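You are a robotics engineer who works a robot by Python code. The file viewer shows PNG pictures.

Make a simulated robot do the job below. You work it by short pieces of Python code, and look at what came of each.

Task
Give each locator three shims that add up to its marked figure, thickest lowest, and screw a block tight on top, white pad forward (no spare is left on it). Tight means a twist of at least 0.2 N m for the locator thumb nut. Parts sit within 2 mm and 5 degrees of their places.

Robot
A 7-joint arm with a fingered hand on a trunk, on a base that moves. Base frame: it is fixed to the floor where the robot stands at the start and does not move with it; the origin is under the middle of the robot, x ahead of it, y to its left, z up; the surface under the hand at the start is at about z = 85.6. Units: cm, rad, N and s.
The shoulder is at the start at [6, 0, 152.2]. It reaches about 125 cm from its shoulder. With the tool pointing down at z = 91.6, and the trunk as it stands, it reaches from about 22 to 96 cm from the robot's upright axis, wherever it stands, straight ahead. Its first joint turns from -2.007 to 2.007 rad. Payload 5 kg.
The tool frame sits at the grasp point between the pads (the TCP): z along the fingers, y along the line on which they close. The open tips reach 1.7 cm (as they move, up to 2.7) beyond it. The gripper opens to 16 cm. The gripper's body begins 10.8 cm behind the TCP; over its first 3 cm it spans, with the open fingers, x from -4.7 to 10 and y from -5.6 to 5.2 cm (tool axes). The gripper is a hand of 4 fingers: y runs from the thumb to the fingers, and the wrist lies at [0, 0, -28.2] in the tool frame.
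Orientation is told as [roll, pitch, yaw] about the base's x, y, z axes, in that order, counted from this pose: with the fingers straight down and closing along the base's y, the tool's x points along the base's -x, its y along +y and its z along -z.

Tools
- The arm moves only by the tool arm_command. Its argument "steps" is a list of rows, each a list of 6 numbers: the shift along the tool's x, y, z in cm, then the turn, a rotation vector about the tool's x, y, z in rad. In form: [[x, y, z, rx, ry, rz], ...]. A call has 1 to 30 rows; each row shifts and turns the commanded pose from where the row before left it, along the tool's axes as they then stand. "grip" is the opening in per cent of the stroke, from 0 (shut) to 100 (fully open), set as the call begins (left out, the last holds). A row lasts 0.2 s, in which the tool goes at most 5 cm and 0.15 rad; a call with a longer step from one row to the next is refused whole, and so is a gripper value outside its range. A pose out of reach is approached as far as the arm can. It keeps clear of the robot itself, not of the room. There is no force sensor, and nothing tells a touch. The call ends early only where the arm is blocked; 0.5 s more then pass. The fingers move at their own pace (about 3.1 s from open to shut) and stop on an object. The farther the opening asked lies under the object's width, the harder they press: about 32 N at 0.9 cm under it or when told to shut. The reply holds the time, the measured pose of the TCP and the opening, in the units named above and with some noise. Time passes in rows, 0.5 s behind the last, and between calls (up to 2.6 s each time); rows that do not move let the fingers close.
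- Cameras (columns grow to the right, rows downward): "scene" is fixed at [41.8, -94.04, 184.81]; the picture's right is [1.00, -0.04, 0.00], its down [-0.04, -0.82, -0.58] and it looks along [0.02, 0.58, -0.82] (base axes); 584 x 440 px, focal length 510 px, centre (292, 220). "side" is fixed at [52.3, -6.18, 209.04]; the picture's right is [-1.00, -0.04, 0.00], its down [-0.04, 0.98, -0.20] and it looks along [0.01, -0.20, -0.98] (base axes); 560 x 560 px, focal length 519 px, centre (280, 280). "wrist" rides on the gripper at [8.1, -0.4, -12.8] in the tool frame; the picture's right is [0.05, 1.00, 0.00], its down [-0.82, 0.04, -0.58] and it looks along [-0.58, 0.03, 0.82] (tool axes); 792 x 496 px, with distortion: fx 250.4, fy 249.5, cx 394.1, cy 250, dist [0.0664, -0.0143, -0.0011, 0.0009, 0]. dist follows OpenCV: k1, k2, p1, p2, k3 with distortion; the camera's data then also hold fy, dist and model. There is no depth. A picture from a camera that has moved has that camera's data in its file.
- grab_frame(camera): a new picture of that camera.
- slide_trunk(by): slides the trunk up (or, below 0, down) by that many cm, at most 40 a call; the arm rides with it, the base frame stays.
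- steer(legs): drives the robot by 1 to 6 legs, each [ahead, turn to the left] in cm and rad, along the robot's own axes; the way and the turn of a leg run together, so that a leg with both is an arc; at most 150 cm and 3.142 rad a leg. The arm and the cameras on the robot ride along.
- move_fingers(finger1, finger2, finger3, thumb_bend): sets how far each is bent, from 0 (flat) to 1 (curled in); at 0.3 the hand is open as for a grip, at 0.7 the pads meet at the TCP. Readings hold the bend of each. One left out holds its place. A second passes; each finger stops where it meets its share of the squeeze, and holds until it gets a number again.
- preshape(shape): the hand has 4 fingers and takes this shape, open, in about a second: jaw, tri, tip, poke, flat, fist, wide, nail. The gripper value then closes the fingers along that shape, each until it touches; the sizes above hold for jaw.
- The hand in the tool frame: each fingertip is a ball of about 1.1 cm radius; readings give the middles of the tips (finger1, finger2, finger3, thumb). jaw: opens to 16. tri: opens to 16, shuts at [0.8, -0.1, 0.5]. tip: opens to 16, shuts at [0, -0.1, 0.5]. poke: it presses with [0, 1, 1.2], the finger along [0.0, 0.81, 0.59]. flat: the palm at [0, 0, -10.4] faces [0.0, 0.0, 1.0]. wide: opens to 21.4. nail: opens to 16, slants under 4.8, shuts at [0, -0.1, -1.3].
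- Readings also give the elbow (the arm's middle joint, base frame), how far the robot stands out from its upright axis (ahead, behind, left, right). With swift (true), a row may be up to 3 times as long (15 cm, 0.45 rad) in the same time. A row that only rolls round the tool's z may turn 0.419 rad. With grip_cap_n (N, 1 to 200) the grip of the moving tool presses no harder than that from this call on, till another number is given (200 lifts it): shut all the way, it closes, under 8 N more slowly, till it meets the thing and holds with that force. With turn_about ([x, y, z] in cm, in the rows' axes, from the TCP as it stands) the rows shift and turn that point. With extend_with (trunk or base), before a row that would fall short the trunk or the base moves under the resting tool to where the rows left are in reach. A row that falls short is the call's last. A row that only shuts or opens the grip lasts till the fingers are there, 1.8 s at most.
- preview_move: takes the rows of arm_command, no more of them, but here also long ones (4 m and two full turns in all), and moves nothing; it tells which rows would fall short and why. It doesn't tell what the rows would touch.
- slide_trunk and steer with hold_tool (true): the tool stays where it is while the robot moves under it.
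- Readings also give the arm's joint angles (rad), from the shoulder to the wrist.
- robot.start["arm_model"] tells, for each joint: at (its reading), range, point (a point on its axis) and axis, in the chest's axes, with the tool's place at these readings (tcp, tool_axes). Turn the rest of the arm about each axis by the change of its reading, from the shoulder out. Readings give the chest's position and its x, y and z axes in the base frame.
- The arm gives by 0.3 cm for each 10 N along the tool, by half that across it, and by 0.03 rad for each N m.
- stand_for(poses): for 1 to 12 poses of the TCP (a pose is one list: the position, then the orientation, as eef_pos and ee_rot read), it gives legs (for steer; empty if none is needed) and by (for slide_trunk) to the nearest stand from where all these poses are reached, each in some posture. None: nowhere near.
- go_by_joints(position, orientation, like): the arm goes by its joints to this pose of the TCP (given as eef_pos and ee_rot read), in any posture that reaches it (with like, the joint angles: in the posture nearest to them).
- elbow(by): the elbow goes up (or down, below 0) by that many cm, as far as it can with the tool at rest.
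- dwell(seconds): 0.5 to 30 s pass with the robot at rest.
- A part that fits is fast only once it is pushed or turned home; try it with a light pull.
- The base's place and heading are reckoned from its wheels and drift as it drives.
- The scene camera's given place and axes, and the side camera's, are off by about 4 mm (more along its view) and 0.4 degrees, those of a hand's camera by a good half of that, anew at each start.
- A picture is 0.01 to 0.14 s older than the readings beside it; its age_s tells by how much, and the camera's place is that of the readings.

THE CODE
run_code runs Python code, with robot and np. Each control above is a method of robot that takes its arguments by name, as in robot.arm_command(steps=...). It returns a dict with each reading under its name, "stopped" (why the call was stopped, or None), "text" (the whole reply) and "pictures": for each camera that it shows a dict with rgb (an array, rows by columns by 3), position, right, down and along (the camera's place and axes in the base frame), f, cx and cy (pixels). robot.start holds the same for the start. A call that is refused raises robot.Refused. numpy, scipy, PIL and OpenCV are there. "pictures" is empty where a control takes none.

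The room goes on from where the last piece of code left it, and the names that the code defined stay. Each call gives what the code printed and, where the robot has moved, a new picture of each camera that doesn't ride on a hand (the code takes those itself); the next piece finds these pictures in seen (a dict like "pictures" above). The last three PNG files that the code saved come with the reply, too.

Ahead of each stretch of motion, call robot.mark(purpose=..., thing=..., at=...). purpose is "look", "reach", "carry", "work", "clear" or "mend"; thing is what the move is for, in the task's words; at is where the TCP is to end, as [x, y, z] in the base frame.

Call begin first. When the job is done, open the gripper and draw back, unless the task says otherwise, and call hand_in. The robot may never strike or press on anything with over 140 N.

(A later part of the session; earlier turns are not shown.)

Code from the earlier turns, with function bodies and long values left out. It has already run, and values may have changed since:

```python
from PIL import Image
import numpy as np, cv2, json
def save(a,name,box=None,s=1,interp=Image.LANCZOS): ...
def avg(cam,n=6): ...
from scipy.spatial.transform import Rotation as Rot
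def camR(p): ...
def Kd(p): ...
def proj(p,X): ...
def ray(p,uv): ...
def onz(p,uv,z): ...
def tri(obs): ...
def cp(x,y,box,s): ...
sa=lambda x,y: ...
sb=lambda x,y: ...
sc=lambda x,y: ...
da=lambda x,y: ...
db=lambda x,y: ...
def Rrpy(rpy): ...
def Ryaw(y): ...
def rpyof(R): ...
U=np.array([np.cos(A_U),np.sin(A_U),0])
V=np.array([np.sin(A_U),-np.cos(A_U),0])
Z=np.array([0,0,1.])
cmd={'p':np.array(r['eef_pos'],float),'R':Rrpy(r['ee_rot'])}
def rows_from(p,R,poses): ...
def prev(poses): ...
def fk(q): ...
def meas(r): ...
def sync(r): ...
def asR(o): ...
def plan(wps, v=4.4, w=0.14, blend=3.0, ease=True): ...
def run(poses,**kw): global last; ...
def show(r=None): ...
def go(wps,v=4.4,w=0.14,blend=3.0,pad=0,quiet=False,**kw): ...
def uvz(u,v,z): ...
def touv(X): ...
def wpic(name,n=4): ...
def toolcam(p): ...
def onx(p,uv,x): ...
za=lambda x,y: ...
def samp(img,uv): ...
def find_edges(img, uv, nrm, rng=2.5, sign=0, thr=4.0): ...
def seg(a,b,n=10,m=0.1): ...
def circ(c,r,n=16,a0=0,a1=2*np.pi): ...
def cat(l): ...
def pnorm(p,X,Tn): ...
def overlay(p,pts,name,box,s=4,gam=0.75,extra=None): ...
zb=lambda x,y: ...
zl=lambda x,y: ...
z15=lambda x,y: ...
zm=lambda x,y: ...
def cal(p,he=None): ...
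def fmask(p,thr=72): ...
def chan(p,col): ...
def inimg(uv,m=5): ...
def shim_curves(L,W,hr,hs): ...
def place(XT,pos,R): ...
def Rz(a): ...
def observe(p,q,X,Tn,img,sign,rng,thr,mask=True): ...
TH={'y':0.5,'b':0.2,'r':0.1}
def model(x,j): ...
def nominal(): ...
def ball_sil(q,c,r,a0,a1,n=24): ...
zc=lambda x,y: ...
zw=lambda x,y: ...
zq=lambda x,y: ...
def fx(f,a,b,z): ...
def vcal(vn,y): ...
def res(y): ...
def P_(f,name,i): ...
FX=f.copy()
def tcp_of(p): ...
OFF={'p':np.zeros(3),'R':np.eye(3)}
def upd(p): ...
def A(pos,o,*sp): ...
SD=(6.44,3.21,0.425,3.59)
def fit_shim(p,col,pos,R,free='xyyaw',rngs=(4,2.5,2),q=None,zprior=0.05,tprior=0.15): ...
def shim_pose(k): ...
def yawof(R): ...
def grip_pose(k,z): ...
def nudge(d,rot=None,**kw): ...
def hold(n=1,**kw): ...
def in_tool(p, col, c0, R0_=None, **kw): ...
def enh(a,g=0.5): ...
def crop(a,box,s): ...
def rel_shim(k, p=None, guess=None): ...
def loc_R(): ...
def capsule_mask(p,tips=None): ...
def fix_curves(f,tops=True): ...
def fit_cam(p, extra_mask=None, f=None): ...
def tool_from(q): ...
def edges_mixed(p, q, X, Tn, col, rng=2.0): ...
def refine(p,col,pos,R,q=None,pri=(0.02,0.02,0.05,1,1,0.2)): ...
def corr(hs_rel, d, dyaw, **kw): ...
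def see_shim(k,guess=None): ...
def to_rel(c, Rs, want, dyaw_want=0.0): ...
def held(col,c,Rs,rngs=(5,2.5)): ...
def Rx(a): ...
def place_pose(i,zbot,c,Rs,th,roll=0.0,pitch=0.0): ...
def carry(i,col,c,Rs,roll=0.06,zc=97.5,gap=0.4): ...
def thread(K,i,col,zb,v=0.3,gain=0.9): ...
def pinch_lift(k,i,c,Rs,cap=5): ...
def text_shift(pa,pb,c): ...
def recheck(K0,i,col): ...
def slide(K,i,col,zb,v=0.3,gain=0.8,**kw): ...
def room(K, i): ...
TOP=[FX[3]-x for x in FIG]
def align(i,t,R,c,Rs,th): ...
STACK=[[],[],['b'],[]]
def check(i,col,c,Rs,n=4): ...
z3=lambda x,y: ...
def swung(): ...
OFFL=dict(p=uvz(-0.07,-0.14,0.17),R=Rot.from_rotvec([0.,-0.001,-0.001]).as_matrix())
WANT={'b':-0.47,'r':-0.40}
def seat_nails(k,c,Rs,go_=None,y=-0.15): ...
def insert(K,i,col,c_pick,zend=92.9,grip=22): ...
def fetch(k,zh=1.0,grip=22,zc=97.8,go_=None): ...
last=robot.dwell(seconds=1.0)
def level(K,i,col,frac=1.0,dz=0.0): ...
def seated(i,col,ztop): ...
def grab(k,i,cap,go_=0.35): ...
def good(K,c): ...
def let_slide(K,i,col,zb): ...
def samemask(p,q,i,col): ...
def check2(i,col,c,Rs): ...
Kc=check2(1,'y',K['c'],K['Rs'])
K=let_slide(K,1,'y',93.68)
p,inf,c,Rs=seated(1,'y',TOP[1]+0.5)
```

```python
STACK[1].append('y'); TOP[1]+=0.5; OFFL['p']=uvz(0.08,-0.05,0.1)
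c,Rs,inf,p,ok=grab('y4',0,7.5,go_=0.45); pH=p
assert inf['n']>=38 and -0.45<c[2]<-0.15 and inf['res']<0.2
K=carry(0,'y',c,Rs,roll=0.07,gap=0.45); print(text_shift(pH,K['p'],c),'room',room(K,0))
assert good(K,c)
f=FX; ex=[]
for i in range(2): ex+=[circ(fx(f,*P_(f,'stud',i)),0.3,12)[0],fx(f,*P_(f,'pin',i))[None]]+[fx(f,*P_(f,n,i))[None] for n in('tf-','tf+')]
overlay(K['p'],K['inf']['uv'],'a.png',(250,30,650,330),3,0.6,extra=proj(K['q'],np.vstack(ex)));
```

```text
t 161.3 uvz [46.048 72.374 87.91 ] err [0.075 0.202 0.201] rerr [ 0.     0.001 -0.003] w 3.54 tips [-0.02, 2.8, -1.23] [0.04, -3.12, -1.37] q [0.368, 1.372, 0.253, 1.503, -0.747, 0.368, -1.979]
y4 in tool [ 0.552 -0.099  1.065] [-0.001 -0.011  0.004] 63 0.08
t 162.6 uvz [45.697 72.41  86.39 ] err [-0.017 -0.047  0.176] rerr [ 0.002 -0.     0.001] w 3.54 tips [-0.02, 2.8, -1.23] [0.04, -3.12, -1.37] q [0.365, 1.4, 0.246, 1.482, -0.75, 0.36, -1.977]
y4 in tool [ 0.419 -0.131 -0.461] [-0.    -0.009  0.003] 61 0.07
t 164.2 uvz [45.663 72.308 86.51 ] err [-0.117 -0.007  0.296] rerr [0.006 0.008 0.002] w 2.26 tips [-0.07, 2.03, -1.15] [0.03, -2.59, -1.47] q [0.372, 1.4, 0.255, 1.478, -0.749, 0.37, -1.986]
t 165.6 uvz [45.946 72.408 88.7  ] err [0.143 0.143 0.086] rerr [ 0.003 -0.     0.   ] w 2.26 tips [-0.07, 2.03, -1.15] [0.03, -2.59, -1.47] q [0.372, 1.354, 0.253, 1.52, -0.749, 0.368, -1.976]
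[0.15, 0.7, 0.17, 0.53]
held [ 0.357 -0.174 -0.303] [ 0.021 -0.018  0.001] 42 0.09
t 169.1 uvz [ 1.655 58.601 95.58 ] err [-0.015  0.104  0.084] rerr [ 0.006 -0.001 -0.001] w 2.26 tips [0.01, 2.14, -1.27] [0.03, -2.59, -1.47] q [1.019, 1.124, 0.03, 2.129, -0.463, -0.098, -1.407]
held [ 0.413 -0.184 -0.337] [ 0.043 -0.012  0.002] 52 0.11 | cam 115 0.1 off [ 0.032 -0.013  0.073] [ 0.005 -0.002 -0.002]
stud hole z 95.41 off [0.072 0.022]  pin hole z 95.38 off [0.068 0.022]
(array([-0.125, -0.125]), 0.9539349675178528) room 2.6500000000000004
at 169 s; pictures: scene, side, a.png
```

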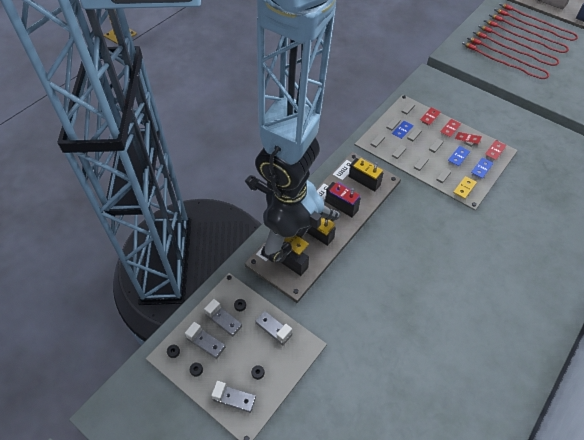

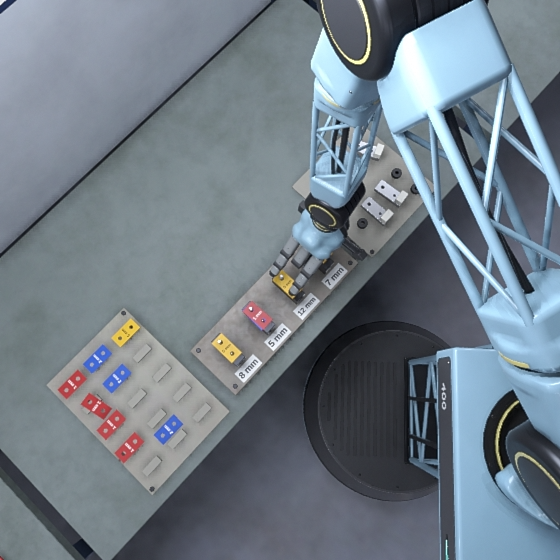

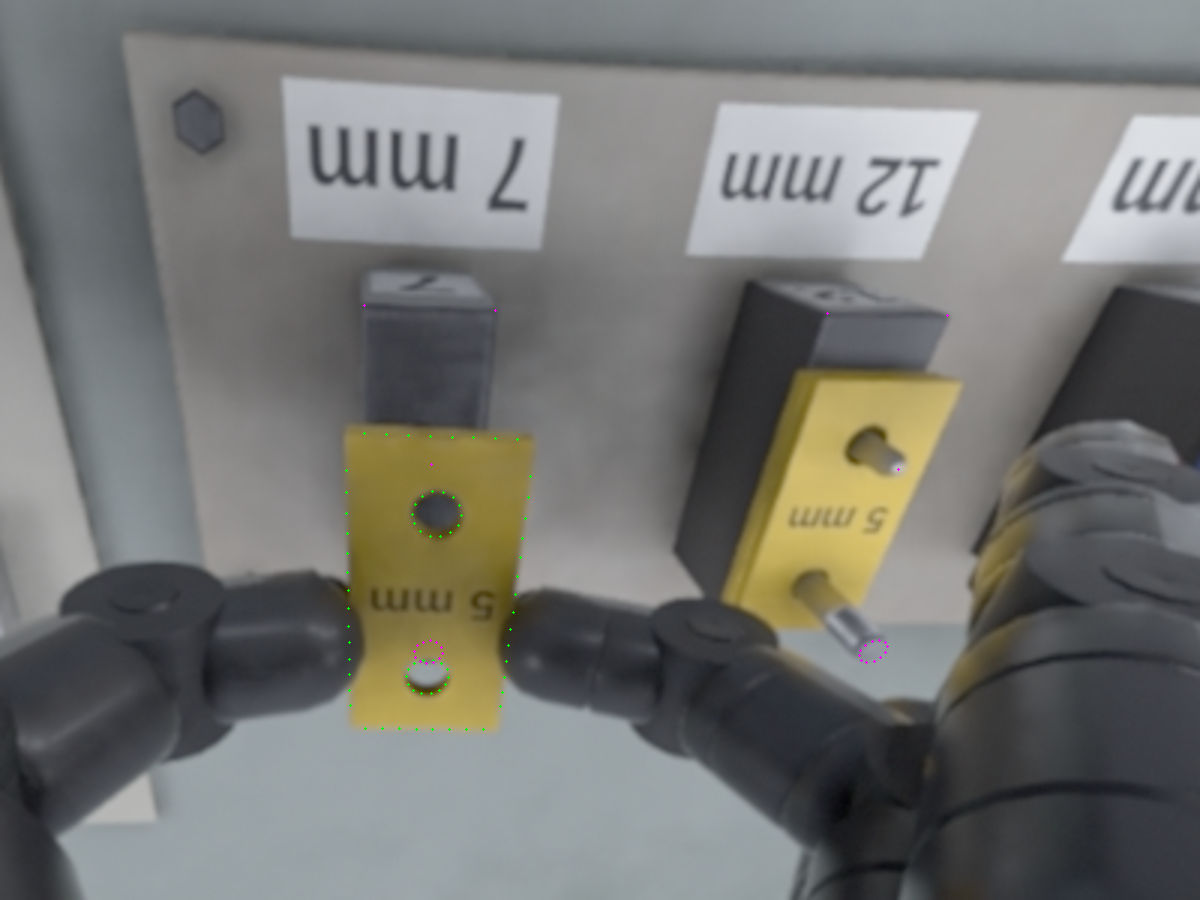

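```python
K['ds']=K['ds']-V*0.02
K=slide(K,0,'y',94.4,v=0.3,gain=0.8); assert K['ok']
K=check2(0,'y',K['c'],K['Rs']); print('room',room(K,0))
K=let_slide(K,0,'y',93.3)
```

```text
t 170.4 uvz [ 1.801 58.648 94.56 ] err [0.077 0.142 0.073] rerr [ 0.004 -0.002 -0.001] w 2.26 tips [0.01, 2.14, -1.27] [0.03, -2.59, -1.47] q [1.012, 1.145, 0.023, 2.117, -0.461, -0.108, -1.405]
text moved px [ 0.25  -0.625] 0.98 | cam 110 0.09 off [-0.032 -0.054  0.072]
stud hole z 94.40 off [0.078 0.061]  pin hole z 94.36 off [0.079 0.061]
held [ 0.435 -0.18  -0.289] [ 0.027 -0.119  0.005] 46 0.09 off [-0.032 -0.053  0.073] world tilt [ 0.046 -0.116 -0.006]
stud hole z 94.55 off [0.08  0.042]  pin hole z 94.13 off [0.047 0.018]
room 1.6500000000000001
t 171.4 uvz [ 1.746 58.708 93.28 ] err [0.047 0.048 0.042] rerr [ 0.003 -0.001  0.   ] w 2.22 tips [0.01, 2.14, -1.27] [0.03, -2.59, -1.47] q [1.002, 1.173, 0.017, 2.1, -0.464, -0.12, -1.405]
text moved px [-0.25  0.  ] 0.99 | cam 105 0.1 off [ 0.074 -0.055  0.041]
stud hole z 93.27 off [-0.075  0.02 ]  pin hole z 92.85 off [-0.077 -0.005]
held [ 0.403 -0.195 -0.272] [ 0.024 -0.114  0.003] 40 0.09 off [ 0.074 -0.055  0.042] world tilt [ 0.05  -0.111  0.004]
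stud hole z 93.24 off [-0.067 -0.012]  pin hole z 92.84 off [-0.063 -0.034]
pin off -0.06337631536694296
[[], ['y', 'y'], ['b', 'b', 'r'], ['y']]
at 171 s; pictures: scene, side, a.png
```

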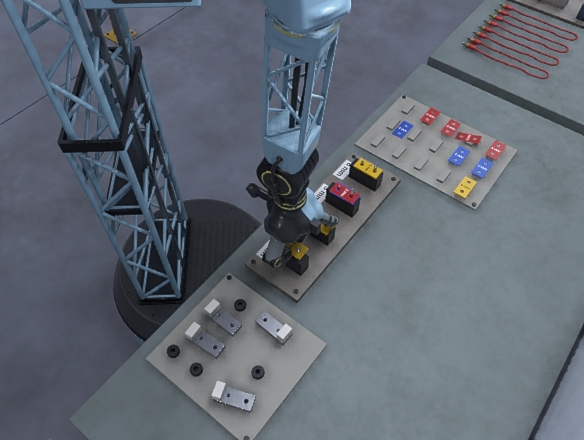

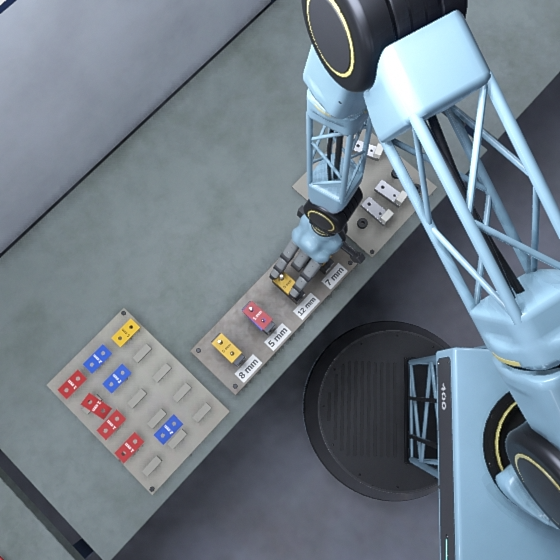

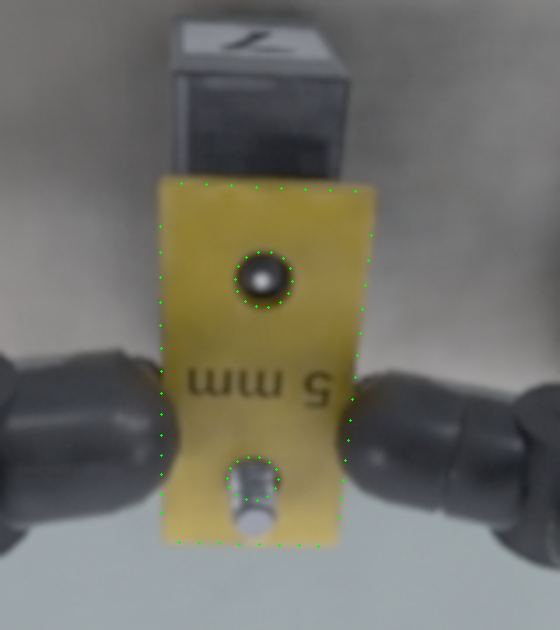

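```python
robot.mark(purpose='clear',thing='5 mm shim',at=[*fx(FX,0,-1.4,97.8).round(1)])
hold(1,grip=22,grip_cap_n=200); p,inf,c,Rs=seated(0,'y',TOP[0]+0.5)
overlay(p,inf['uv'],'a.png',(300,120,500,300),5,0.6);
```

```text
t 173.1 uvz [ 1.771 58.66  93.26 ] err [0.027 0.098 0.022] rerr [ 0.003  0.    -0.001] w 3.5 tips [0.01, 2.84, -1.12] [-0.01, -3.09, -1.39] q [1.002, 1.173, 0.017, 2.1, -0.464, -0.122, -1.405]
seated? off [ 0.1   -0.015  1.077] tilt deg [ -2.853 -13.647  -2.075] 45 0.08
at 173 s; pictures: scene, side, a.png
```

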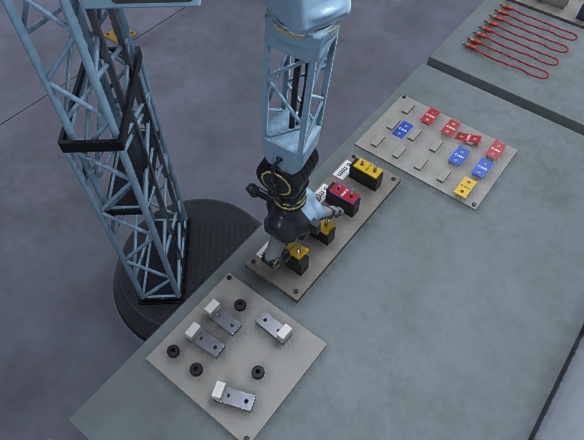

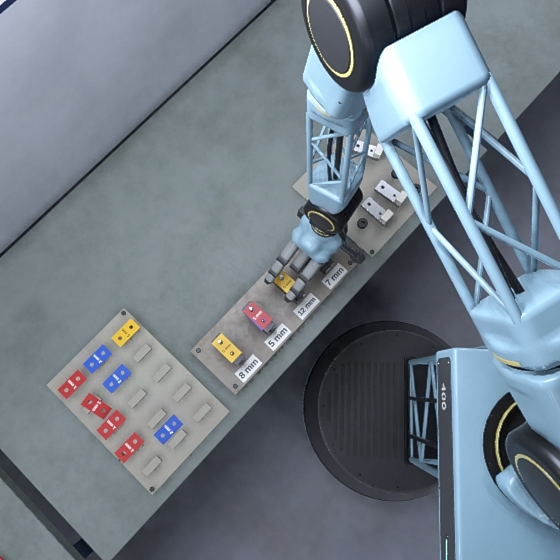

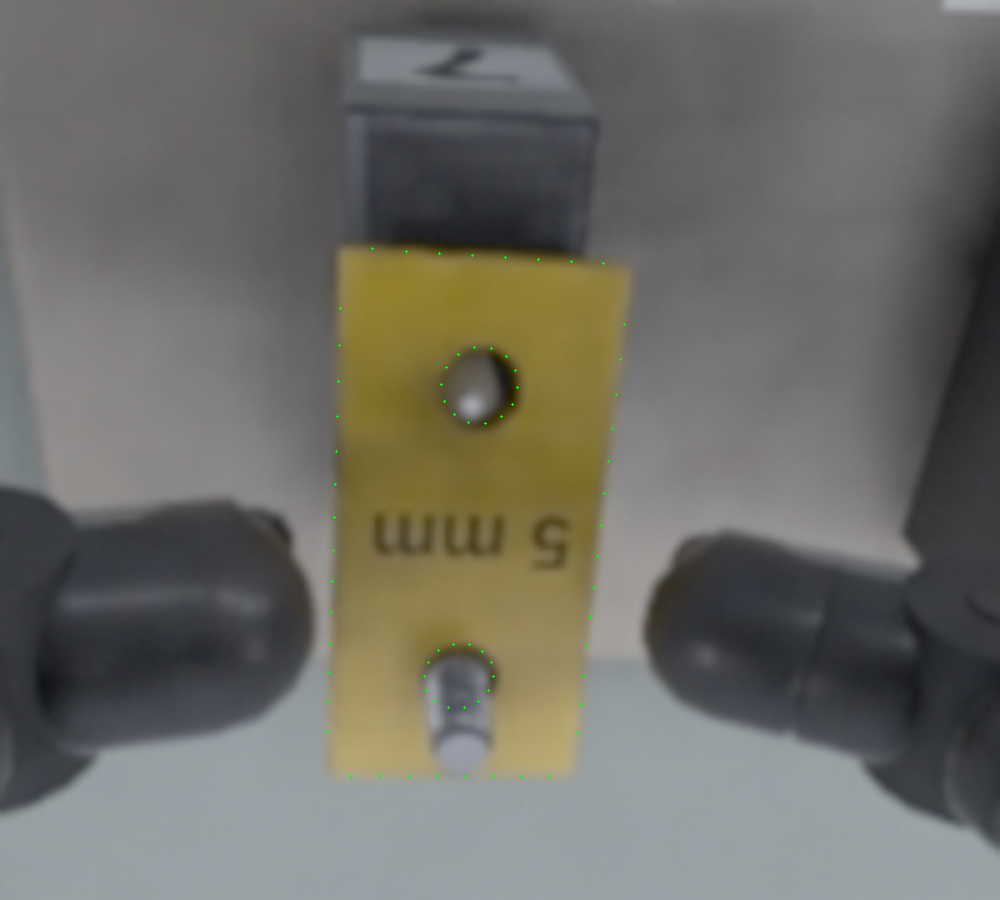

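```python
robot.mark(purpose='mend',thing='5 mm shim',at=[*fx(FX,0,0.85,93.1).round(1)])
OFF.update(dict(p=uvz(0.04,-0.05,0.06),R=Rot.from_rotvec([0.003,-0.001,0]).as_matrix()))
Rl=Ryaw(yawof(loc_R()))@Rx(0.02)
tp=c+Rs@np.array([2.62,0,0]); print(touv(tp-fx(FX,0,0,0)))
nudge(Z*0.9,v=0.6)
go([A(np.r_[tp[:2],94.15]+U*0.1,Rl)],v=0.8,w=0.04,grip=9,pad=1)
p=wpic('cur'); capsule_mask(p); q,i2=fit_cam(p); t,R=tool_from(q); print('tcp rel stud',touv(t-fx(FX,0,0,0)))
ims=[overlay(p,None,None,(320,100,480,280),3.5,0.6)]
nudge(Z*(tp[2]-0.1-0.5-t[2]),v=0.25,pad=1)
p=wpic('cur'); capsule_mask(p); q,i2=fit_cam(p); t,R=tool_from(q); print('tcp rel stud',touv(t-fx(FX,0,0,0)),touv(t-cmd['p']))
ims.append(overlay(p,proj(q,place(shim_curves(*SD),fx(FX,0,-1.8,TOP[0]+0.5),loc_R())[0]),None,(320,100,480,280),3.5,0.6)); Image.fromarray(np.hstack(ims)).save('a.png')
```

```text
[ 0.018  0.729 93.703]
t 173.9 uvz [ 1.675 58.716 94.24 ] err [ 0.007 -0.012  0.102] rerr [ 0.004 -0.001  0.002] w 3.48 tips [0.01, 2.84, -1.12] [0.02, -2.99, -1.44] q [1.007, 1.154, 0.019, 2.114, -0.468, -0.115, -1.403]
t 175.4 uvz [ 1.668 60.652 94.1  ] err [-0.093  0.211  0.01 ] rerr [0.006 0.001 0.002] w 1.51 tips [0.02, 1.7, -1.18] [-0.01, -2.11, -1.37] q [0.862, 1.154, -0.061, 2.08, -0.394, -0.101, -1.356]
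tcp rel stud [ 0.1    0.683 94.161]
t 177.0 uvz [ 1.68 60.76 93.11] err [-0.003  0.151  0.078] rerr [0.006 0.001 0.002] w 1.42 tips [0.02, 1.76, -1.17] [-0.04, -2.0, -1.45] q [0.859, 1.175, -0.065, 2.066, -0.394, -0.108, -1.354]
tcp rel stud [ 0.154  0.673 93.157] [ 0.076 -0.107  0.125]
at 177 s; pictures: scene, side, a.png
```

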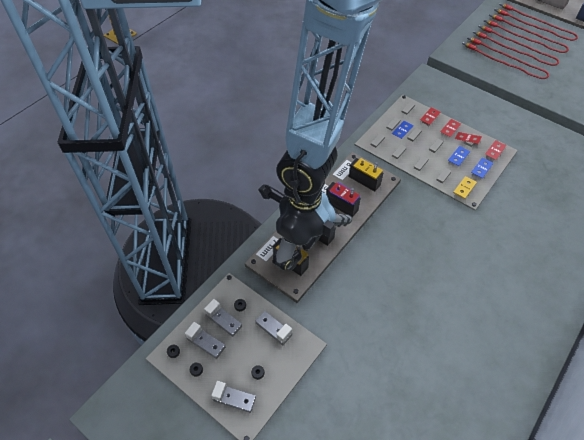

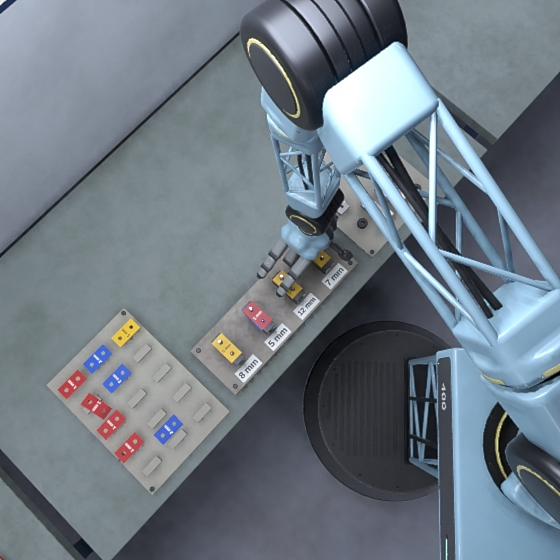

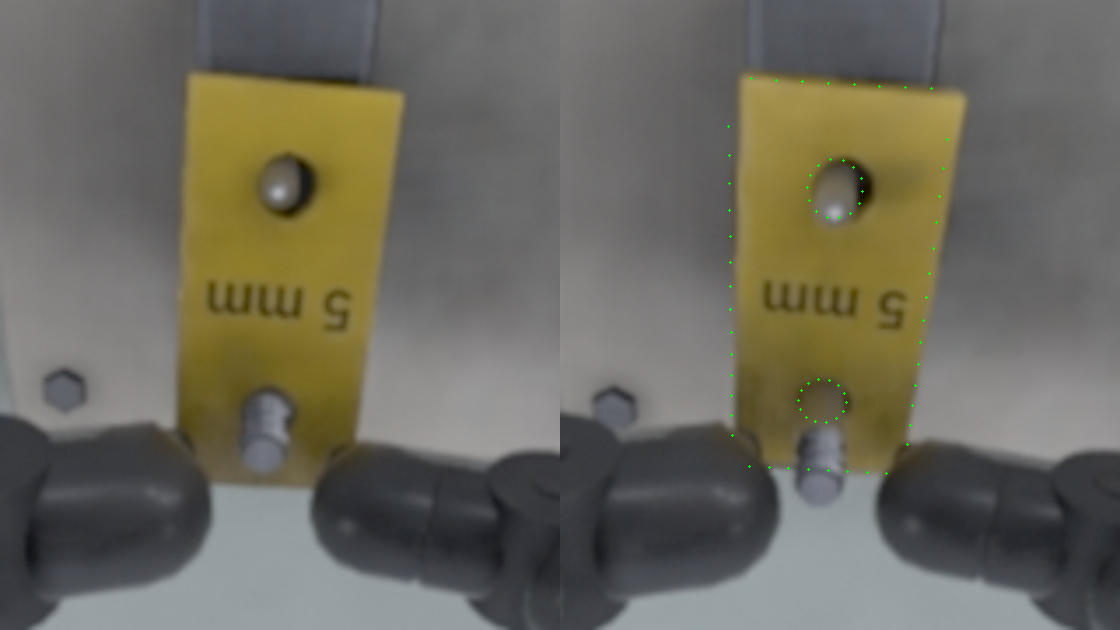

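```python
STACK[0].append('y'); TOP[0]+=0.5
c,Rs,inf,p,ok=grab('b4',1,5,go_=0.42); pH=p
assert inf['n']>=45 and -0.6<c[2]<-0.2 and inf['res']<0.2
K=carry(1,'b',c,Rs,roll=0.14,gap=0.55); print(text_shift(pH,K['p'],c),'room',room(K,1),good(K,c))
overlay(K['p'],K['inf']['uv'],'a.png',(300,120,500,300),5,0.6);
```

```text
t 181.0 uvz [54.478 72.776 87.41 ] err [0.075 0.105 0.001] rerr [ 0.004 -0.002 -0.003] w 3.21 tips [-0.01, 2.85, -1.09] [0.09, -3.02, -1.43] q [0.283, 1.431, 0.3, 1.342, -0.691, 0.473, -2.035]
b4 in tool [ 0.517 -0.166  0.822] [-0.004  0.004  0.002] 72 0.06
t 182.1 uvz [54.306 72.804 86.28 ] err [0.036 0.041 0.213] rerr [ 0.005 -0.003 -0.001] w 3.21 tips [-0.01, 2.85, -1.09] [0.09, -3.02, -1.43] q [0.283, 1.454, 0.298, 1.319, -0.695, 0.469, -2.04]
b4 in tool [ 0.367 -0.045 -0.278] [-0.004 -0.006 -0.002] 72 0.13
t 182.6 uvz [54.386 72.775 86.16 ] err [0.146 0.052 0.285] rerr [ 0.005 -0.003 -0.001] w 3.21 tips [-0.01, 2.85, -1.09] [0.09, -3.02, -1.43] q [0.281, 1.457, 0.298, 1.318, -0.695, 0.469, -2.04]
b4 in tool [ 0.381 -0.009 -0.385] [-0.003 -0.013  0.001] 72 0.12
t 184.3 uvz [54.355 72.723 86.19 ] err [0.086 0.062 0.315] rerr [0.01  0.008 0.002] w 2.22 tips [-0.04, 2.19, -1.23] [0.05, -2.46, -1.42] q [0.288, 1.459, 0.309, 1.312, -0.689, 0.485, -2.053]
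t 185.7 uvz [54.411 72.728 88.36 ] err [0.126 0.102 0.085] rerr [ 0.005 -0.001 -0.001] w 2.29 tips [-0.04, 2.19, -1.23] [0.05, -2.46, -1.42] q [0.286, 1.414, 0.302, 1.36, -0.691, 0.473, -2.033]
[0.22, 0.7, 0.22, 0.54]
held [ 0.424 -0.198 -0.459] [-0.022  0.004 -0.   ] 59 0.11
t 189.5 uvz [11.656 58.718 95.28 ] err [-0.053  0.062  0.082] rerr [0.004 0.004 0.001] w 2.3 tips [-0.04, 2.19, -1.23] [0.05, -2.46, -1.42] q [0.913, 1.141, 0.099, 2.154, -0.37, -0.131, -1.363]
held [ 0.344 -0.211 -0.26 ] [-0.006 -0.014  0.002] 59 0.12 | cam 128 0.11 off [-0.098 -0.134  0.09 ] [0.003 0.005 0.   ]
stud hole z 95.33 off [0.173 0.   ]  pin hole z 95.31 off [0.159 0.   ]
(array([-0.25,  0.25]), 0.9698073267936707) room 1.85 True
at 189 s; pictures: scene, side, a.png
```

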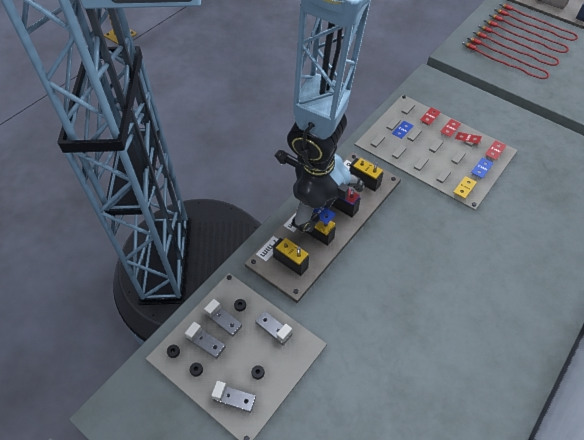

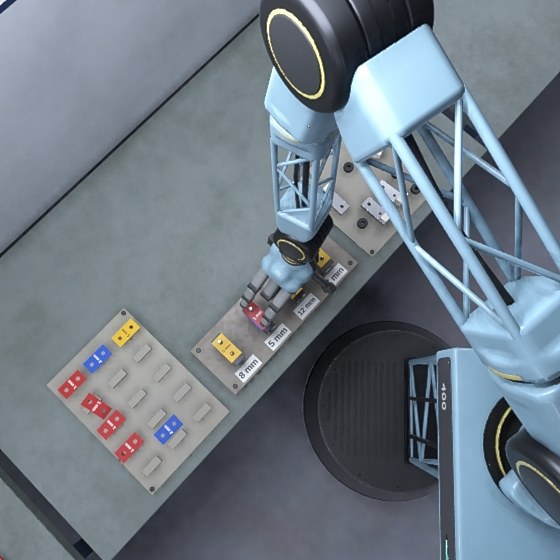

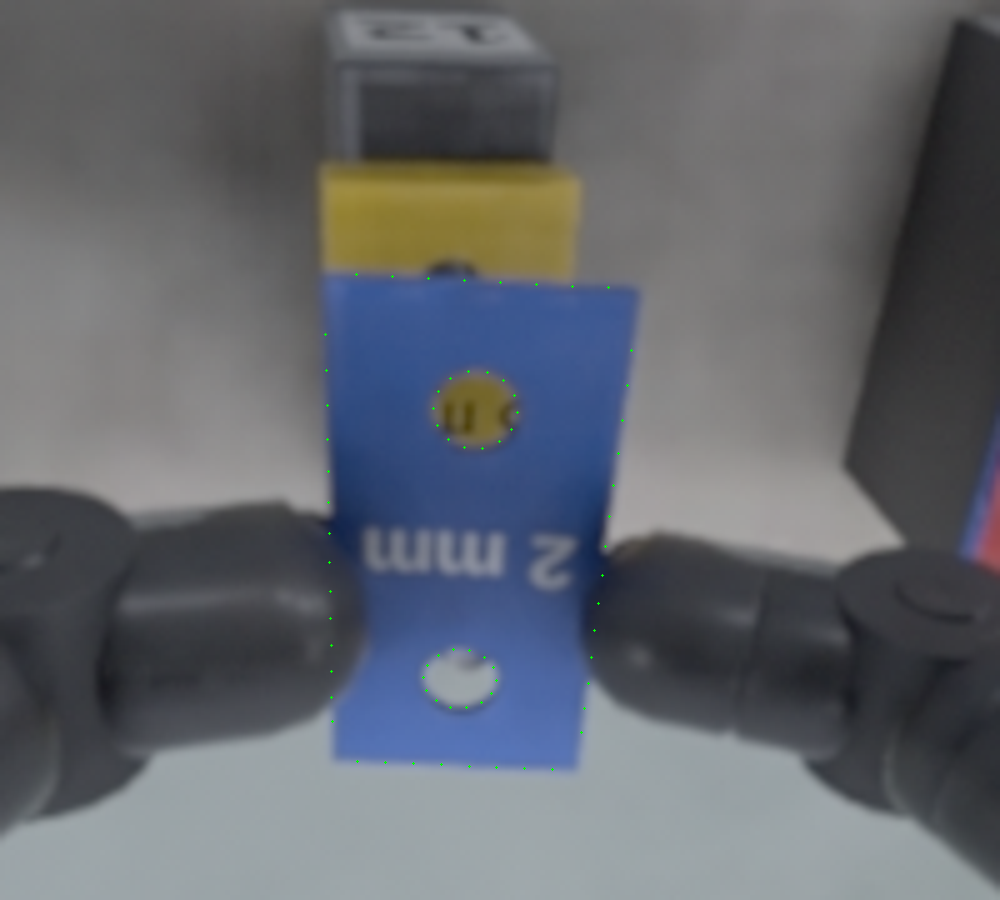

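```python
def blend_pose(K,i,col,c,w=0.45):
    K['c']=K['c']*(1-w)+c*w; K['hs'],K['ds'],K['dy']=align(i,K['t'],K['R'],K['c'],K['Rs'],TH[col]); return K
def room(K,i,parts=(0,2)):
    if i==3: return 9
    out=[]
    for k in parts:
        r_=9
        for dz in np.arange(0,4,0.05):
            tip=np.array(last['fingertips'][k]); pts=K['t']-Z*dz+(tip+np.linspace(0,4,9)[:,None]*np.array([0,-0.55,-0.83]))@K['R'].T; hit=False
            for b,zt,r in((-3.6,93.03,0.3),(0,94.6,0.36)):
                d=pts-fx(FX,10*(i+1),b,zt); d[:,2]=np.clip(d[:,2],0,None); hit|=np.linalg.norm(d,axis=1).min()<1.08+r
            if hit: r_=dz; break
        out.append(round(r_,2))
    return out
K=blend_pose(K,1,'b',c); K['dy']-=0.005
K=slide(K,1,'b',94.45,v=0.3,gain=0.8); print('room',room(K,1)); ims=[overlay(K['p'],None,None,(320,120,480,300),3.5,0.6)]
if K['ok'] and min(room(K,1))>1.1:
    K['dy']-=0.005; K['ds']=K['ds']+U*0.03
    K=slide(K,1,'b',93.08,v=0.5,gain=0.55); ims.append(overlay(K['p'],None,None,(320,120,480,300),3.5,0.6))
Image.fromarray(np.hstack(ims)).save('a.png'); print(K['ok'])
```

```text
stud hole z 95.42 off [0.179 0.036]  pin hole z 95.40 off [0.166 0.036]
t 190.7 uvz [11.821 58.774 94.3  ] err [-0.019  0.061  0.074] rerr [0.004 0.004 0.002] w 2.3 tips [-0.04, 2.19, -1.23] [0.05, -2.46, -1.42] q [0.904, 1.161, 0.096, 2.14, -0.368, -0.138, -1.361]
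text moved px [0. 0.] 0.99 | cam 128 0.1 off [-0.006 -0.121  0.105]
stud hole z 94.46 off [-0.058 -0.006]  pin hole z 94.44 off [-0.07  -0.006]
room [np.float64(1.45), 9]
t 191.7 uvz [11.687 58.586 92.83 ] err [-0.237  0.089 -0.012] rerr [0.004 0.004 0.003] w 2.3 tips [-0.04, 2.19, -1.23] [0.05, -2.46, -1.42] q [0.901, 1.189, 0.091, 2.121, -0.37, -0.148, -1.36]
text moved px [ 0.    -0.125] 0.99 | cam 128 0.09 off [-0.007 -0.106  0.201]
stud hole z 93.18 off [-0.043 -0.018]  pin hole z 93.15 off [-0.055 -0.018]
True
at 192 s; pictures: scene, side, a.png
```

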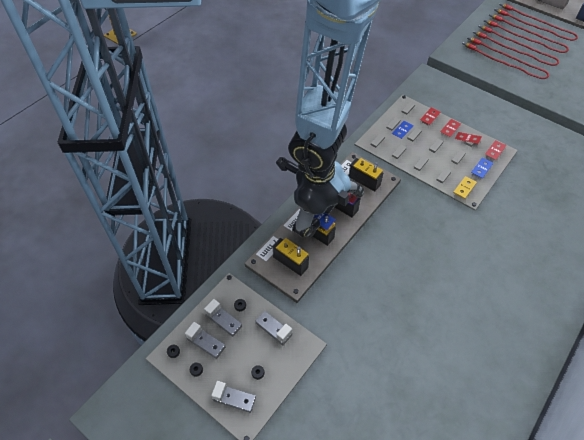

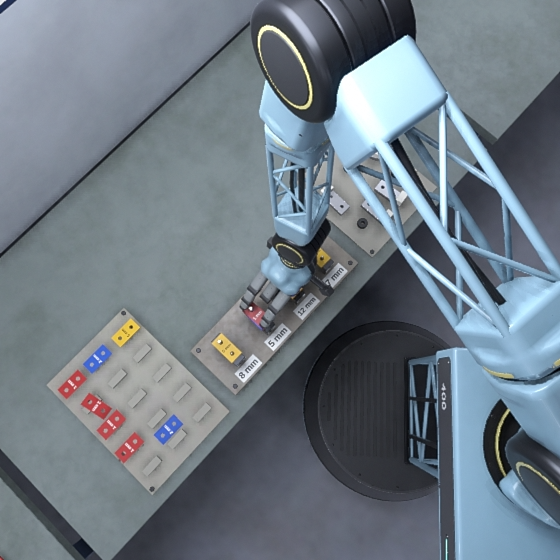

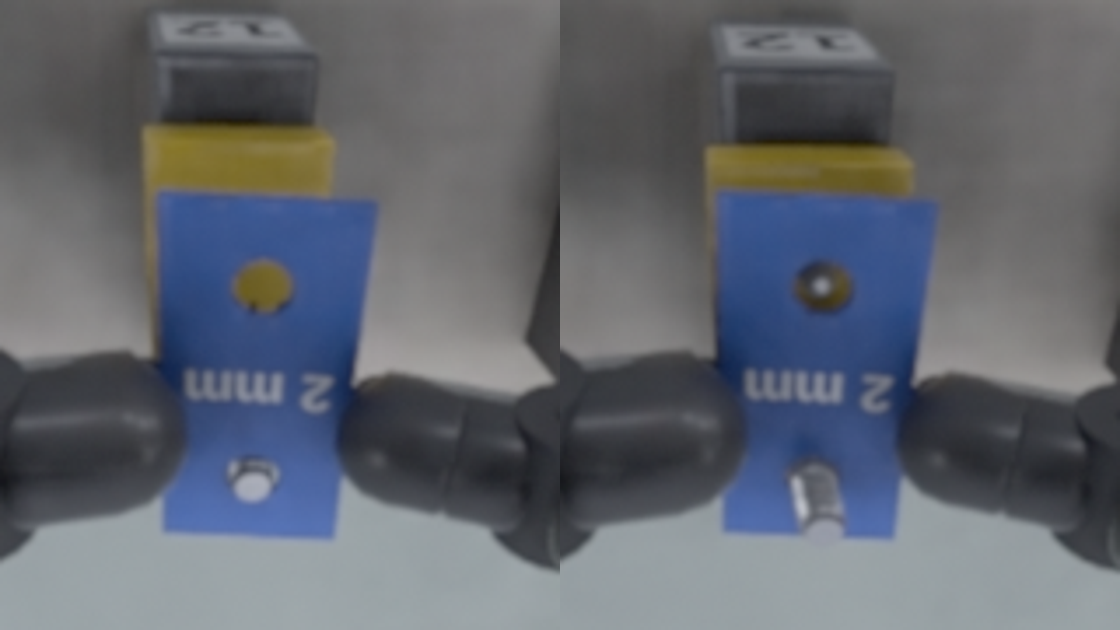

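```python
nudge(-Z*0.2-U*0.02)
def drop(i,col):
    robot.mark(purpose='clear',thing={'b':'2','r':'1','y':'5'}[col]+' mm shim',at=[*fx(FX,10*i,-1.4,97.8).round(1)])
    hold(1,grip=22,grip_cap_n=200); p,inf,c,Rs=seated(i,col,TOP[i]+TH[col]); overlay(p,inf['uv'],'b.png',(300,120,500,300),4,0.6)
    STACK[i].append(col); TOP[i]+=TH[col]; print(STACK)
drop(1,'b')
```

```text
t 192.3 uvz [11.594 58.691 92.71 ] err [-0.204 -0.035  0.068] rerr [0.004 0.004 0.003] w 2.3 tips [-0.04, 2.19, -1.23] [0.05, -2.46, -1.42] q [0.901, 1.194, 0.089, 2.117, -0.37, -0.15, -1.36]
t 194.0 uvz [11.613 58.714 92.74 ] err [-0.174 -0.035  0.098] rerr [0.004 0.004 0.003] w 3.52 tips [-0.03, 2.81, -1.13] [-0.03, -3.12, -1.43] q [0.901, 1.194, 0.089, 2.117, -0.37, -0.15, -1.36]
seated? off [-0.024 -0.051  0.034] tilt deg [-0.81   0.213 -0.129] 46 0.1
[['y'], ['y', 'y', 'b'], ['b', 'b', 'r'], ['y']]
at 194 s; pictures: scene, side, b.png
```

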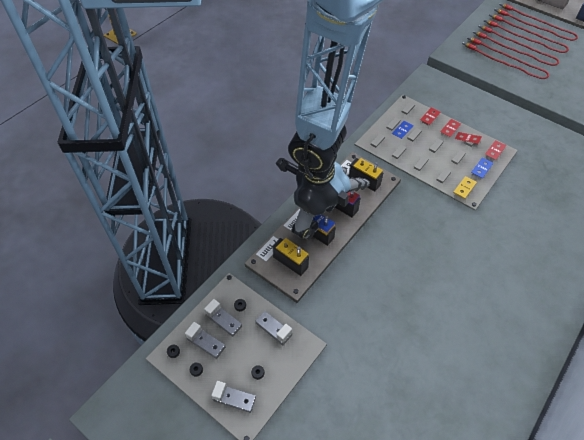

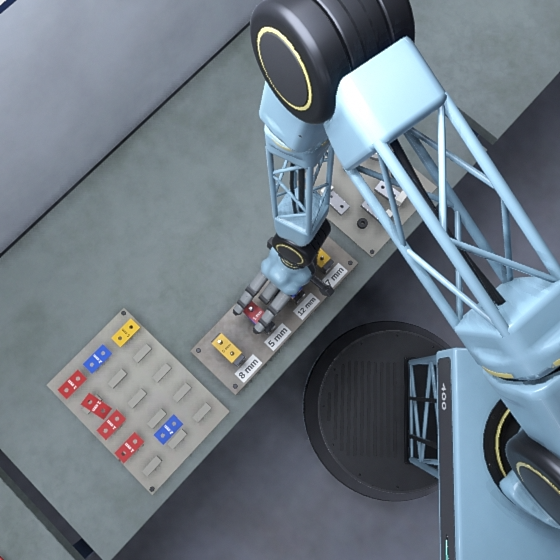

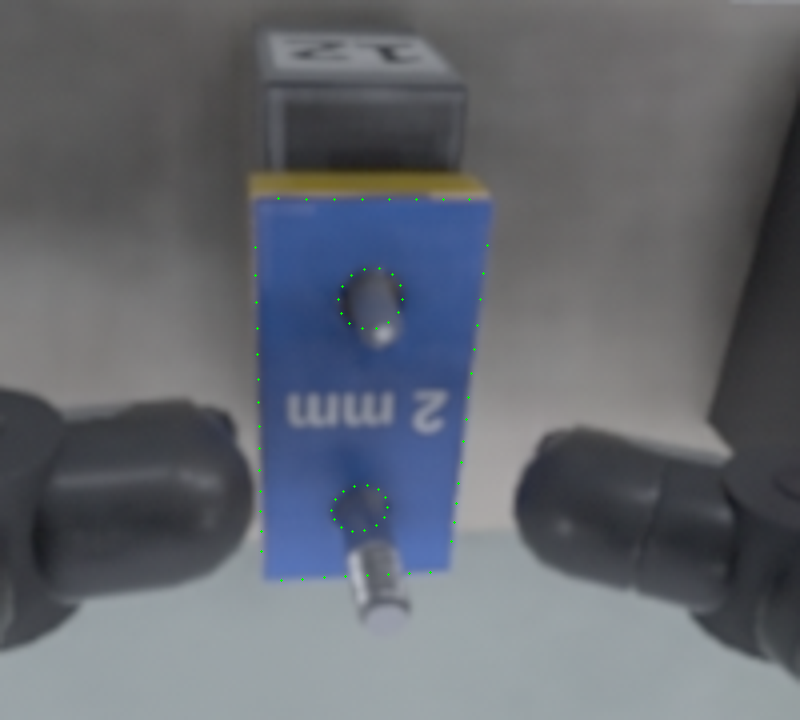

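```python
WANT['b']=-0.52; OFFL['p']=uvz(0.04,-0.06,0.1)
c,Rs,inf,p,ok=grab('b5',3,5,go_=0.42); pH=p
assert inf['n']>=45 and -0.65<c[2]<-0.2 and inf['res']<0.2
overlay(p,None,'b.png',(150,130,700,400),2.2,0.7);
K=carry(3,'b',c,Rs,roll=0.0,gap=0.55); print(text_shift(pH,K['p'],c),good(K,c))
overlay(K['p'],K['inf']['uv'],'a.png',(300,120,500,300),4,0.6);
```

```text
t 198.1 uvz [54.357 79.221 87.78 ] err [-0.064  0.118  0.371] rerr [ 0.002  0.002 -0.004] w 3.52 tips [-0.03, 2.81, -1.13] [-0.03, -3.12, -1.43] q [0.351, 1.503, 0.386, 1.147, -0.7, 0.62, -2.15]
b5 in tool [ 0.479 -0.216  1.089] [ 0.001  0.002 -0.001] 72 0.05
t 199.4 uvz [54.332 79.269 85.99 ] err [-0.054  0.157  0.24 ] rerr [ 0.002  0.002 -0.005] w 3.52 tips [-0.03, 2.81, -1.13] [-0.03, -3.12, -1.43] q [0.349, 1.536, 0.384, 1.115, -0.7, 0.618, -2.159]
b5 in tool [ 0.276 -0.096 -0.473] [-0.001 -0.015 -0.004] 72 0.11
t 200.9 uvz [54.246 79.369 86.05 ] err [-0.034  0.027  0.3  ] rerr [ 0.007  0.006 -0.004] w 2.3 tips [0.01, 2.15, -1.19] [0.03, -2.57, -1.36] q [0.351, 1.536, 0.387, 1.114, -0.7, 0.623, -2.164]
t 202.4 uvz [54.259 79.384 88.37 ] err [-0.014  0.027  0.22 ] rerr [ 0.003  0.001 -0.005] w 2.2 tips [0.02, 2.07, -1.21] [-0.04, -2.46, -1.44] q [0.354, 1.491, 0.386, 1.159, -0.698, 0.62, -2.15]
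[0.22, 0.71, 0.22, 0.54]
held [ 0.354 -0.2   -0.5  ] [-0.006  0.007 -0.004] 58 0.08
t 205.8 uvz [31.815 58.907 95.42 ] err [0.171 0.07  0.287] rerr [ 0.007  0.001 -0.004] w 2.19 tips [0.02, 2.07, -1.21] [-0.04, -2.46, -1.44] q [0.293, 1.124, -0.003, 2.077, -0.155, -0.056, -0.993]
held [ 0.291 -0.207 -0.311] [ 0.004 -0.015 -0.002] 58 0.09 | cam 96 0.09 off [ 0.071 -0.002  0.262] [ 0.004  0.003 -0.003]
stud hole z 95.53 off [-0.016 -0.126]  pin hole z 95.49 off [-0.03  -0.126]
(array([-0.125,  0.125]), 0.9654784202575684) True
at 206 s; pictures: scene, side, b.png, a.png
```

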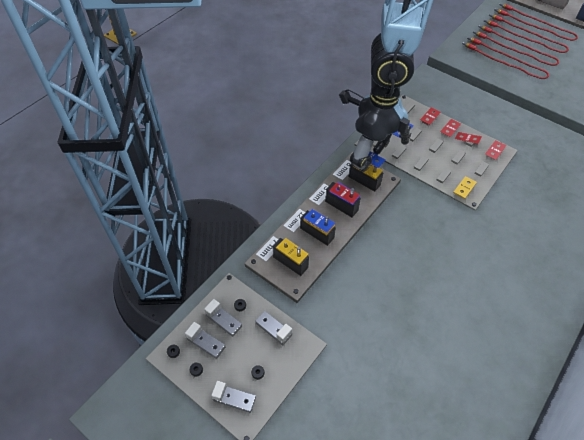

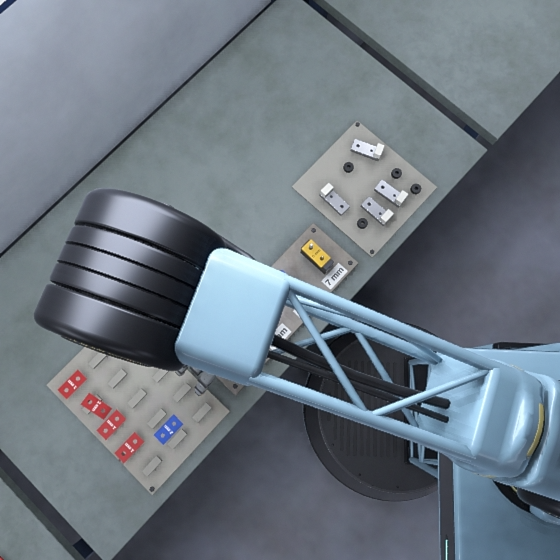

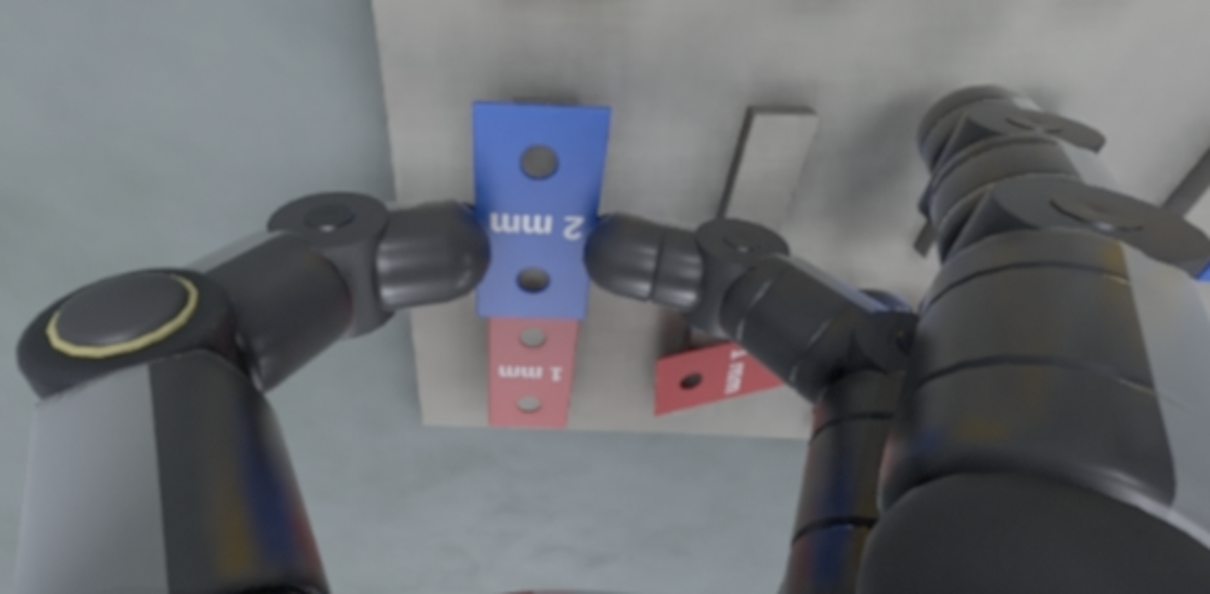

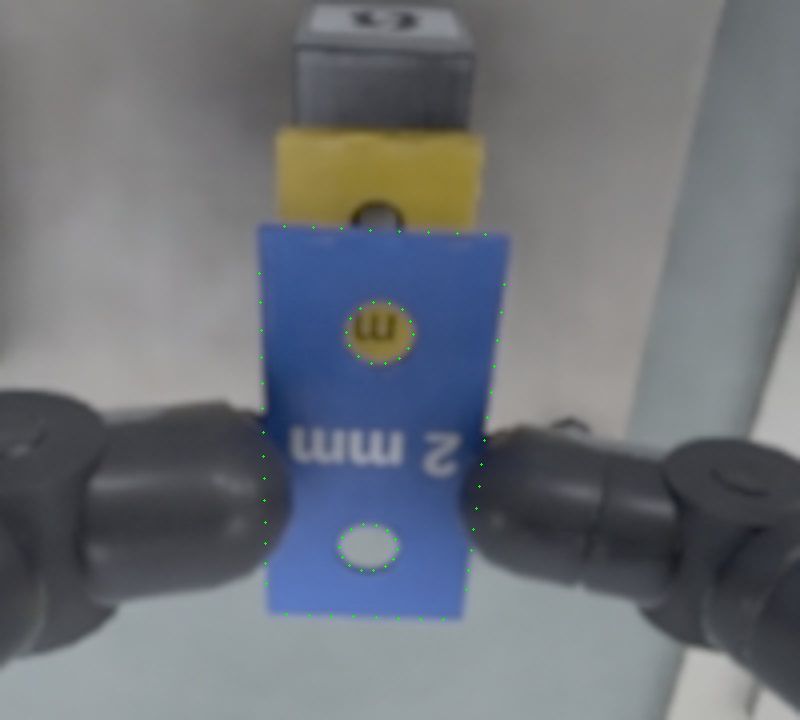

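```python
def finish_thin(K,i,col,c,zend=92.92,yb=0.0):
    K=blend_pose(K,i,col,c); K['dy']+=yb; K['ds']=K['ds']+U*0.02
    K=slide(K,i,col,94.45,v=0.3,gain=0.8); ims=[overlay(K['p'],None,None,(320,120,480,300),3,0.6)]
    rm=room(K,i); print('room',rm); rm=9 if i==3 else rm[0]
    if K['ok']:
        K['dy']+=yb; K['ds']=K['ds']+U*0.03
        K=slide(K,i,col,max(zend,K['hs'][2]-rm-0.12),v=0.5,gain=0.55); ims.append(overlay(K['p'],None,None,(320,120,480,300),3,0.6))
        if K['ok'] and K['hs'][2]<93.15: drop(i,col)
    Image.fromarray(np.hstack(ims)).save('a.png'); print(K['ok']); return K
K=finish_thin(K,3,'b',c)
```

```text
stud hole z 95.61 off [-0.019 -0.098]  pin hole z 95.57 off [-0.033 -0.098]
t 207.1 uvz [31.81  58.715 94.2  ] err [0.084 0.141 0.227] rerr [ 0.005  0.002 -0.007] w 2.19 tips [0.02, 2.07, -1.21] [-0.04, -2.46, -1.44] q [0.291, 1.148, -0.007, 2.063, -0.155, -0.068, -0.991]
text moved px [0. 0.] 1.0 | cam 96 0.1 off [ 0.018 -0.04   0.246]
stud hole z 94.43 off [0.037 0.019]  pin hole z 94.40 off [0.026 0.019]
room 9
t 208.2 uvz [31.655 58.78  92.76 ] err [ 0.004 -0.038  0.299] rerr [ 0.005  0.002 -0.009] w 2.19 tips [0.02, 2.07, -1.21] [-0.04, -2.46, -1.44] q [0.29, 1.178, -0.009, 2.042, -0.157, -0.077, -0.99]
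text moved px [0. 0.] 0.99 | cam 90 0.09 off [-0.019  0.018  0.356]
stud hole z 93.03 off [ 0.04  -0.049]  pin hole z 93.00 off [ 0.029 -0.049]
t 209.9 uvz [31.663 58.774 92.79 ] err [ 0.004 -0.028  0.329] rerr [ 0.005  0.002 -0.009] w 3.51 tips [-0.04, 2.81, -1.22] [0.03, -3.11, -1.39] q [0.29, 1.178, -0.009, 2.044, -0.157, -0.077, -0.99]
seated? off [-0.077  0.072 -0.101] tilt deg [-0.501 -0.946  1.539] 45 0.1
[['y'], ['y', 'y', 'b'], ['b', 'b', 'r'], ['y', 'b']]
True
at 210 s; pictures: scene, side, b.png, a.png
```

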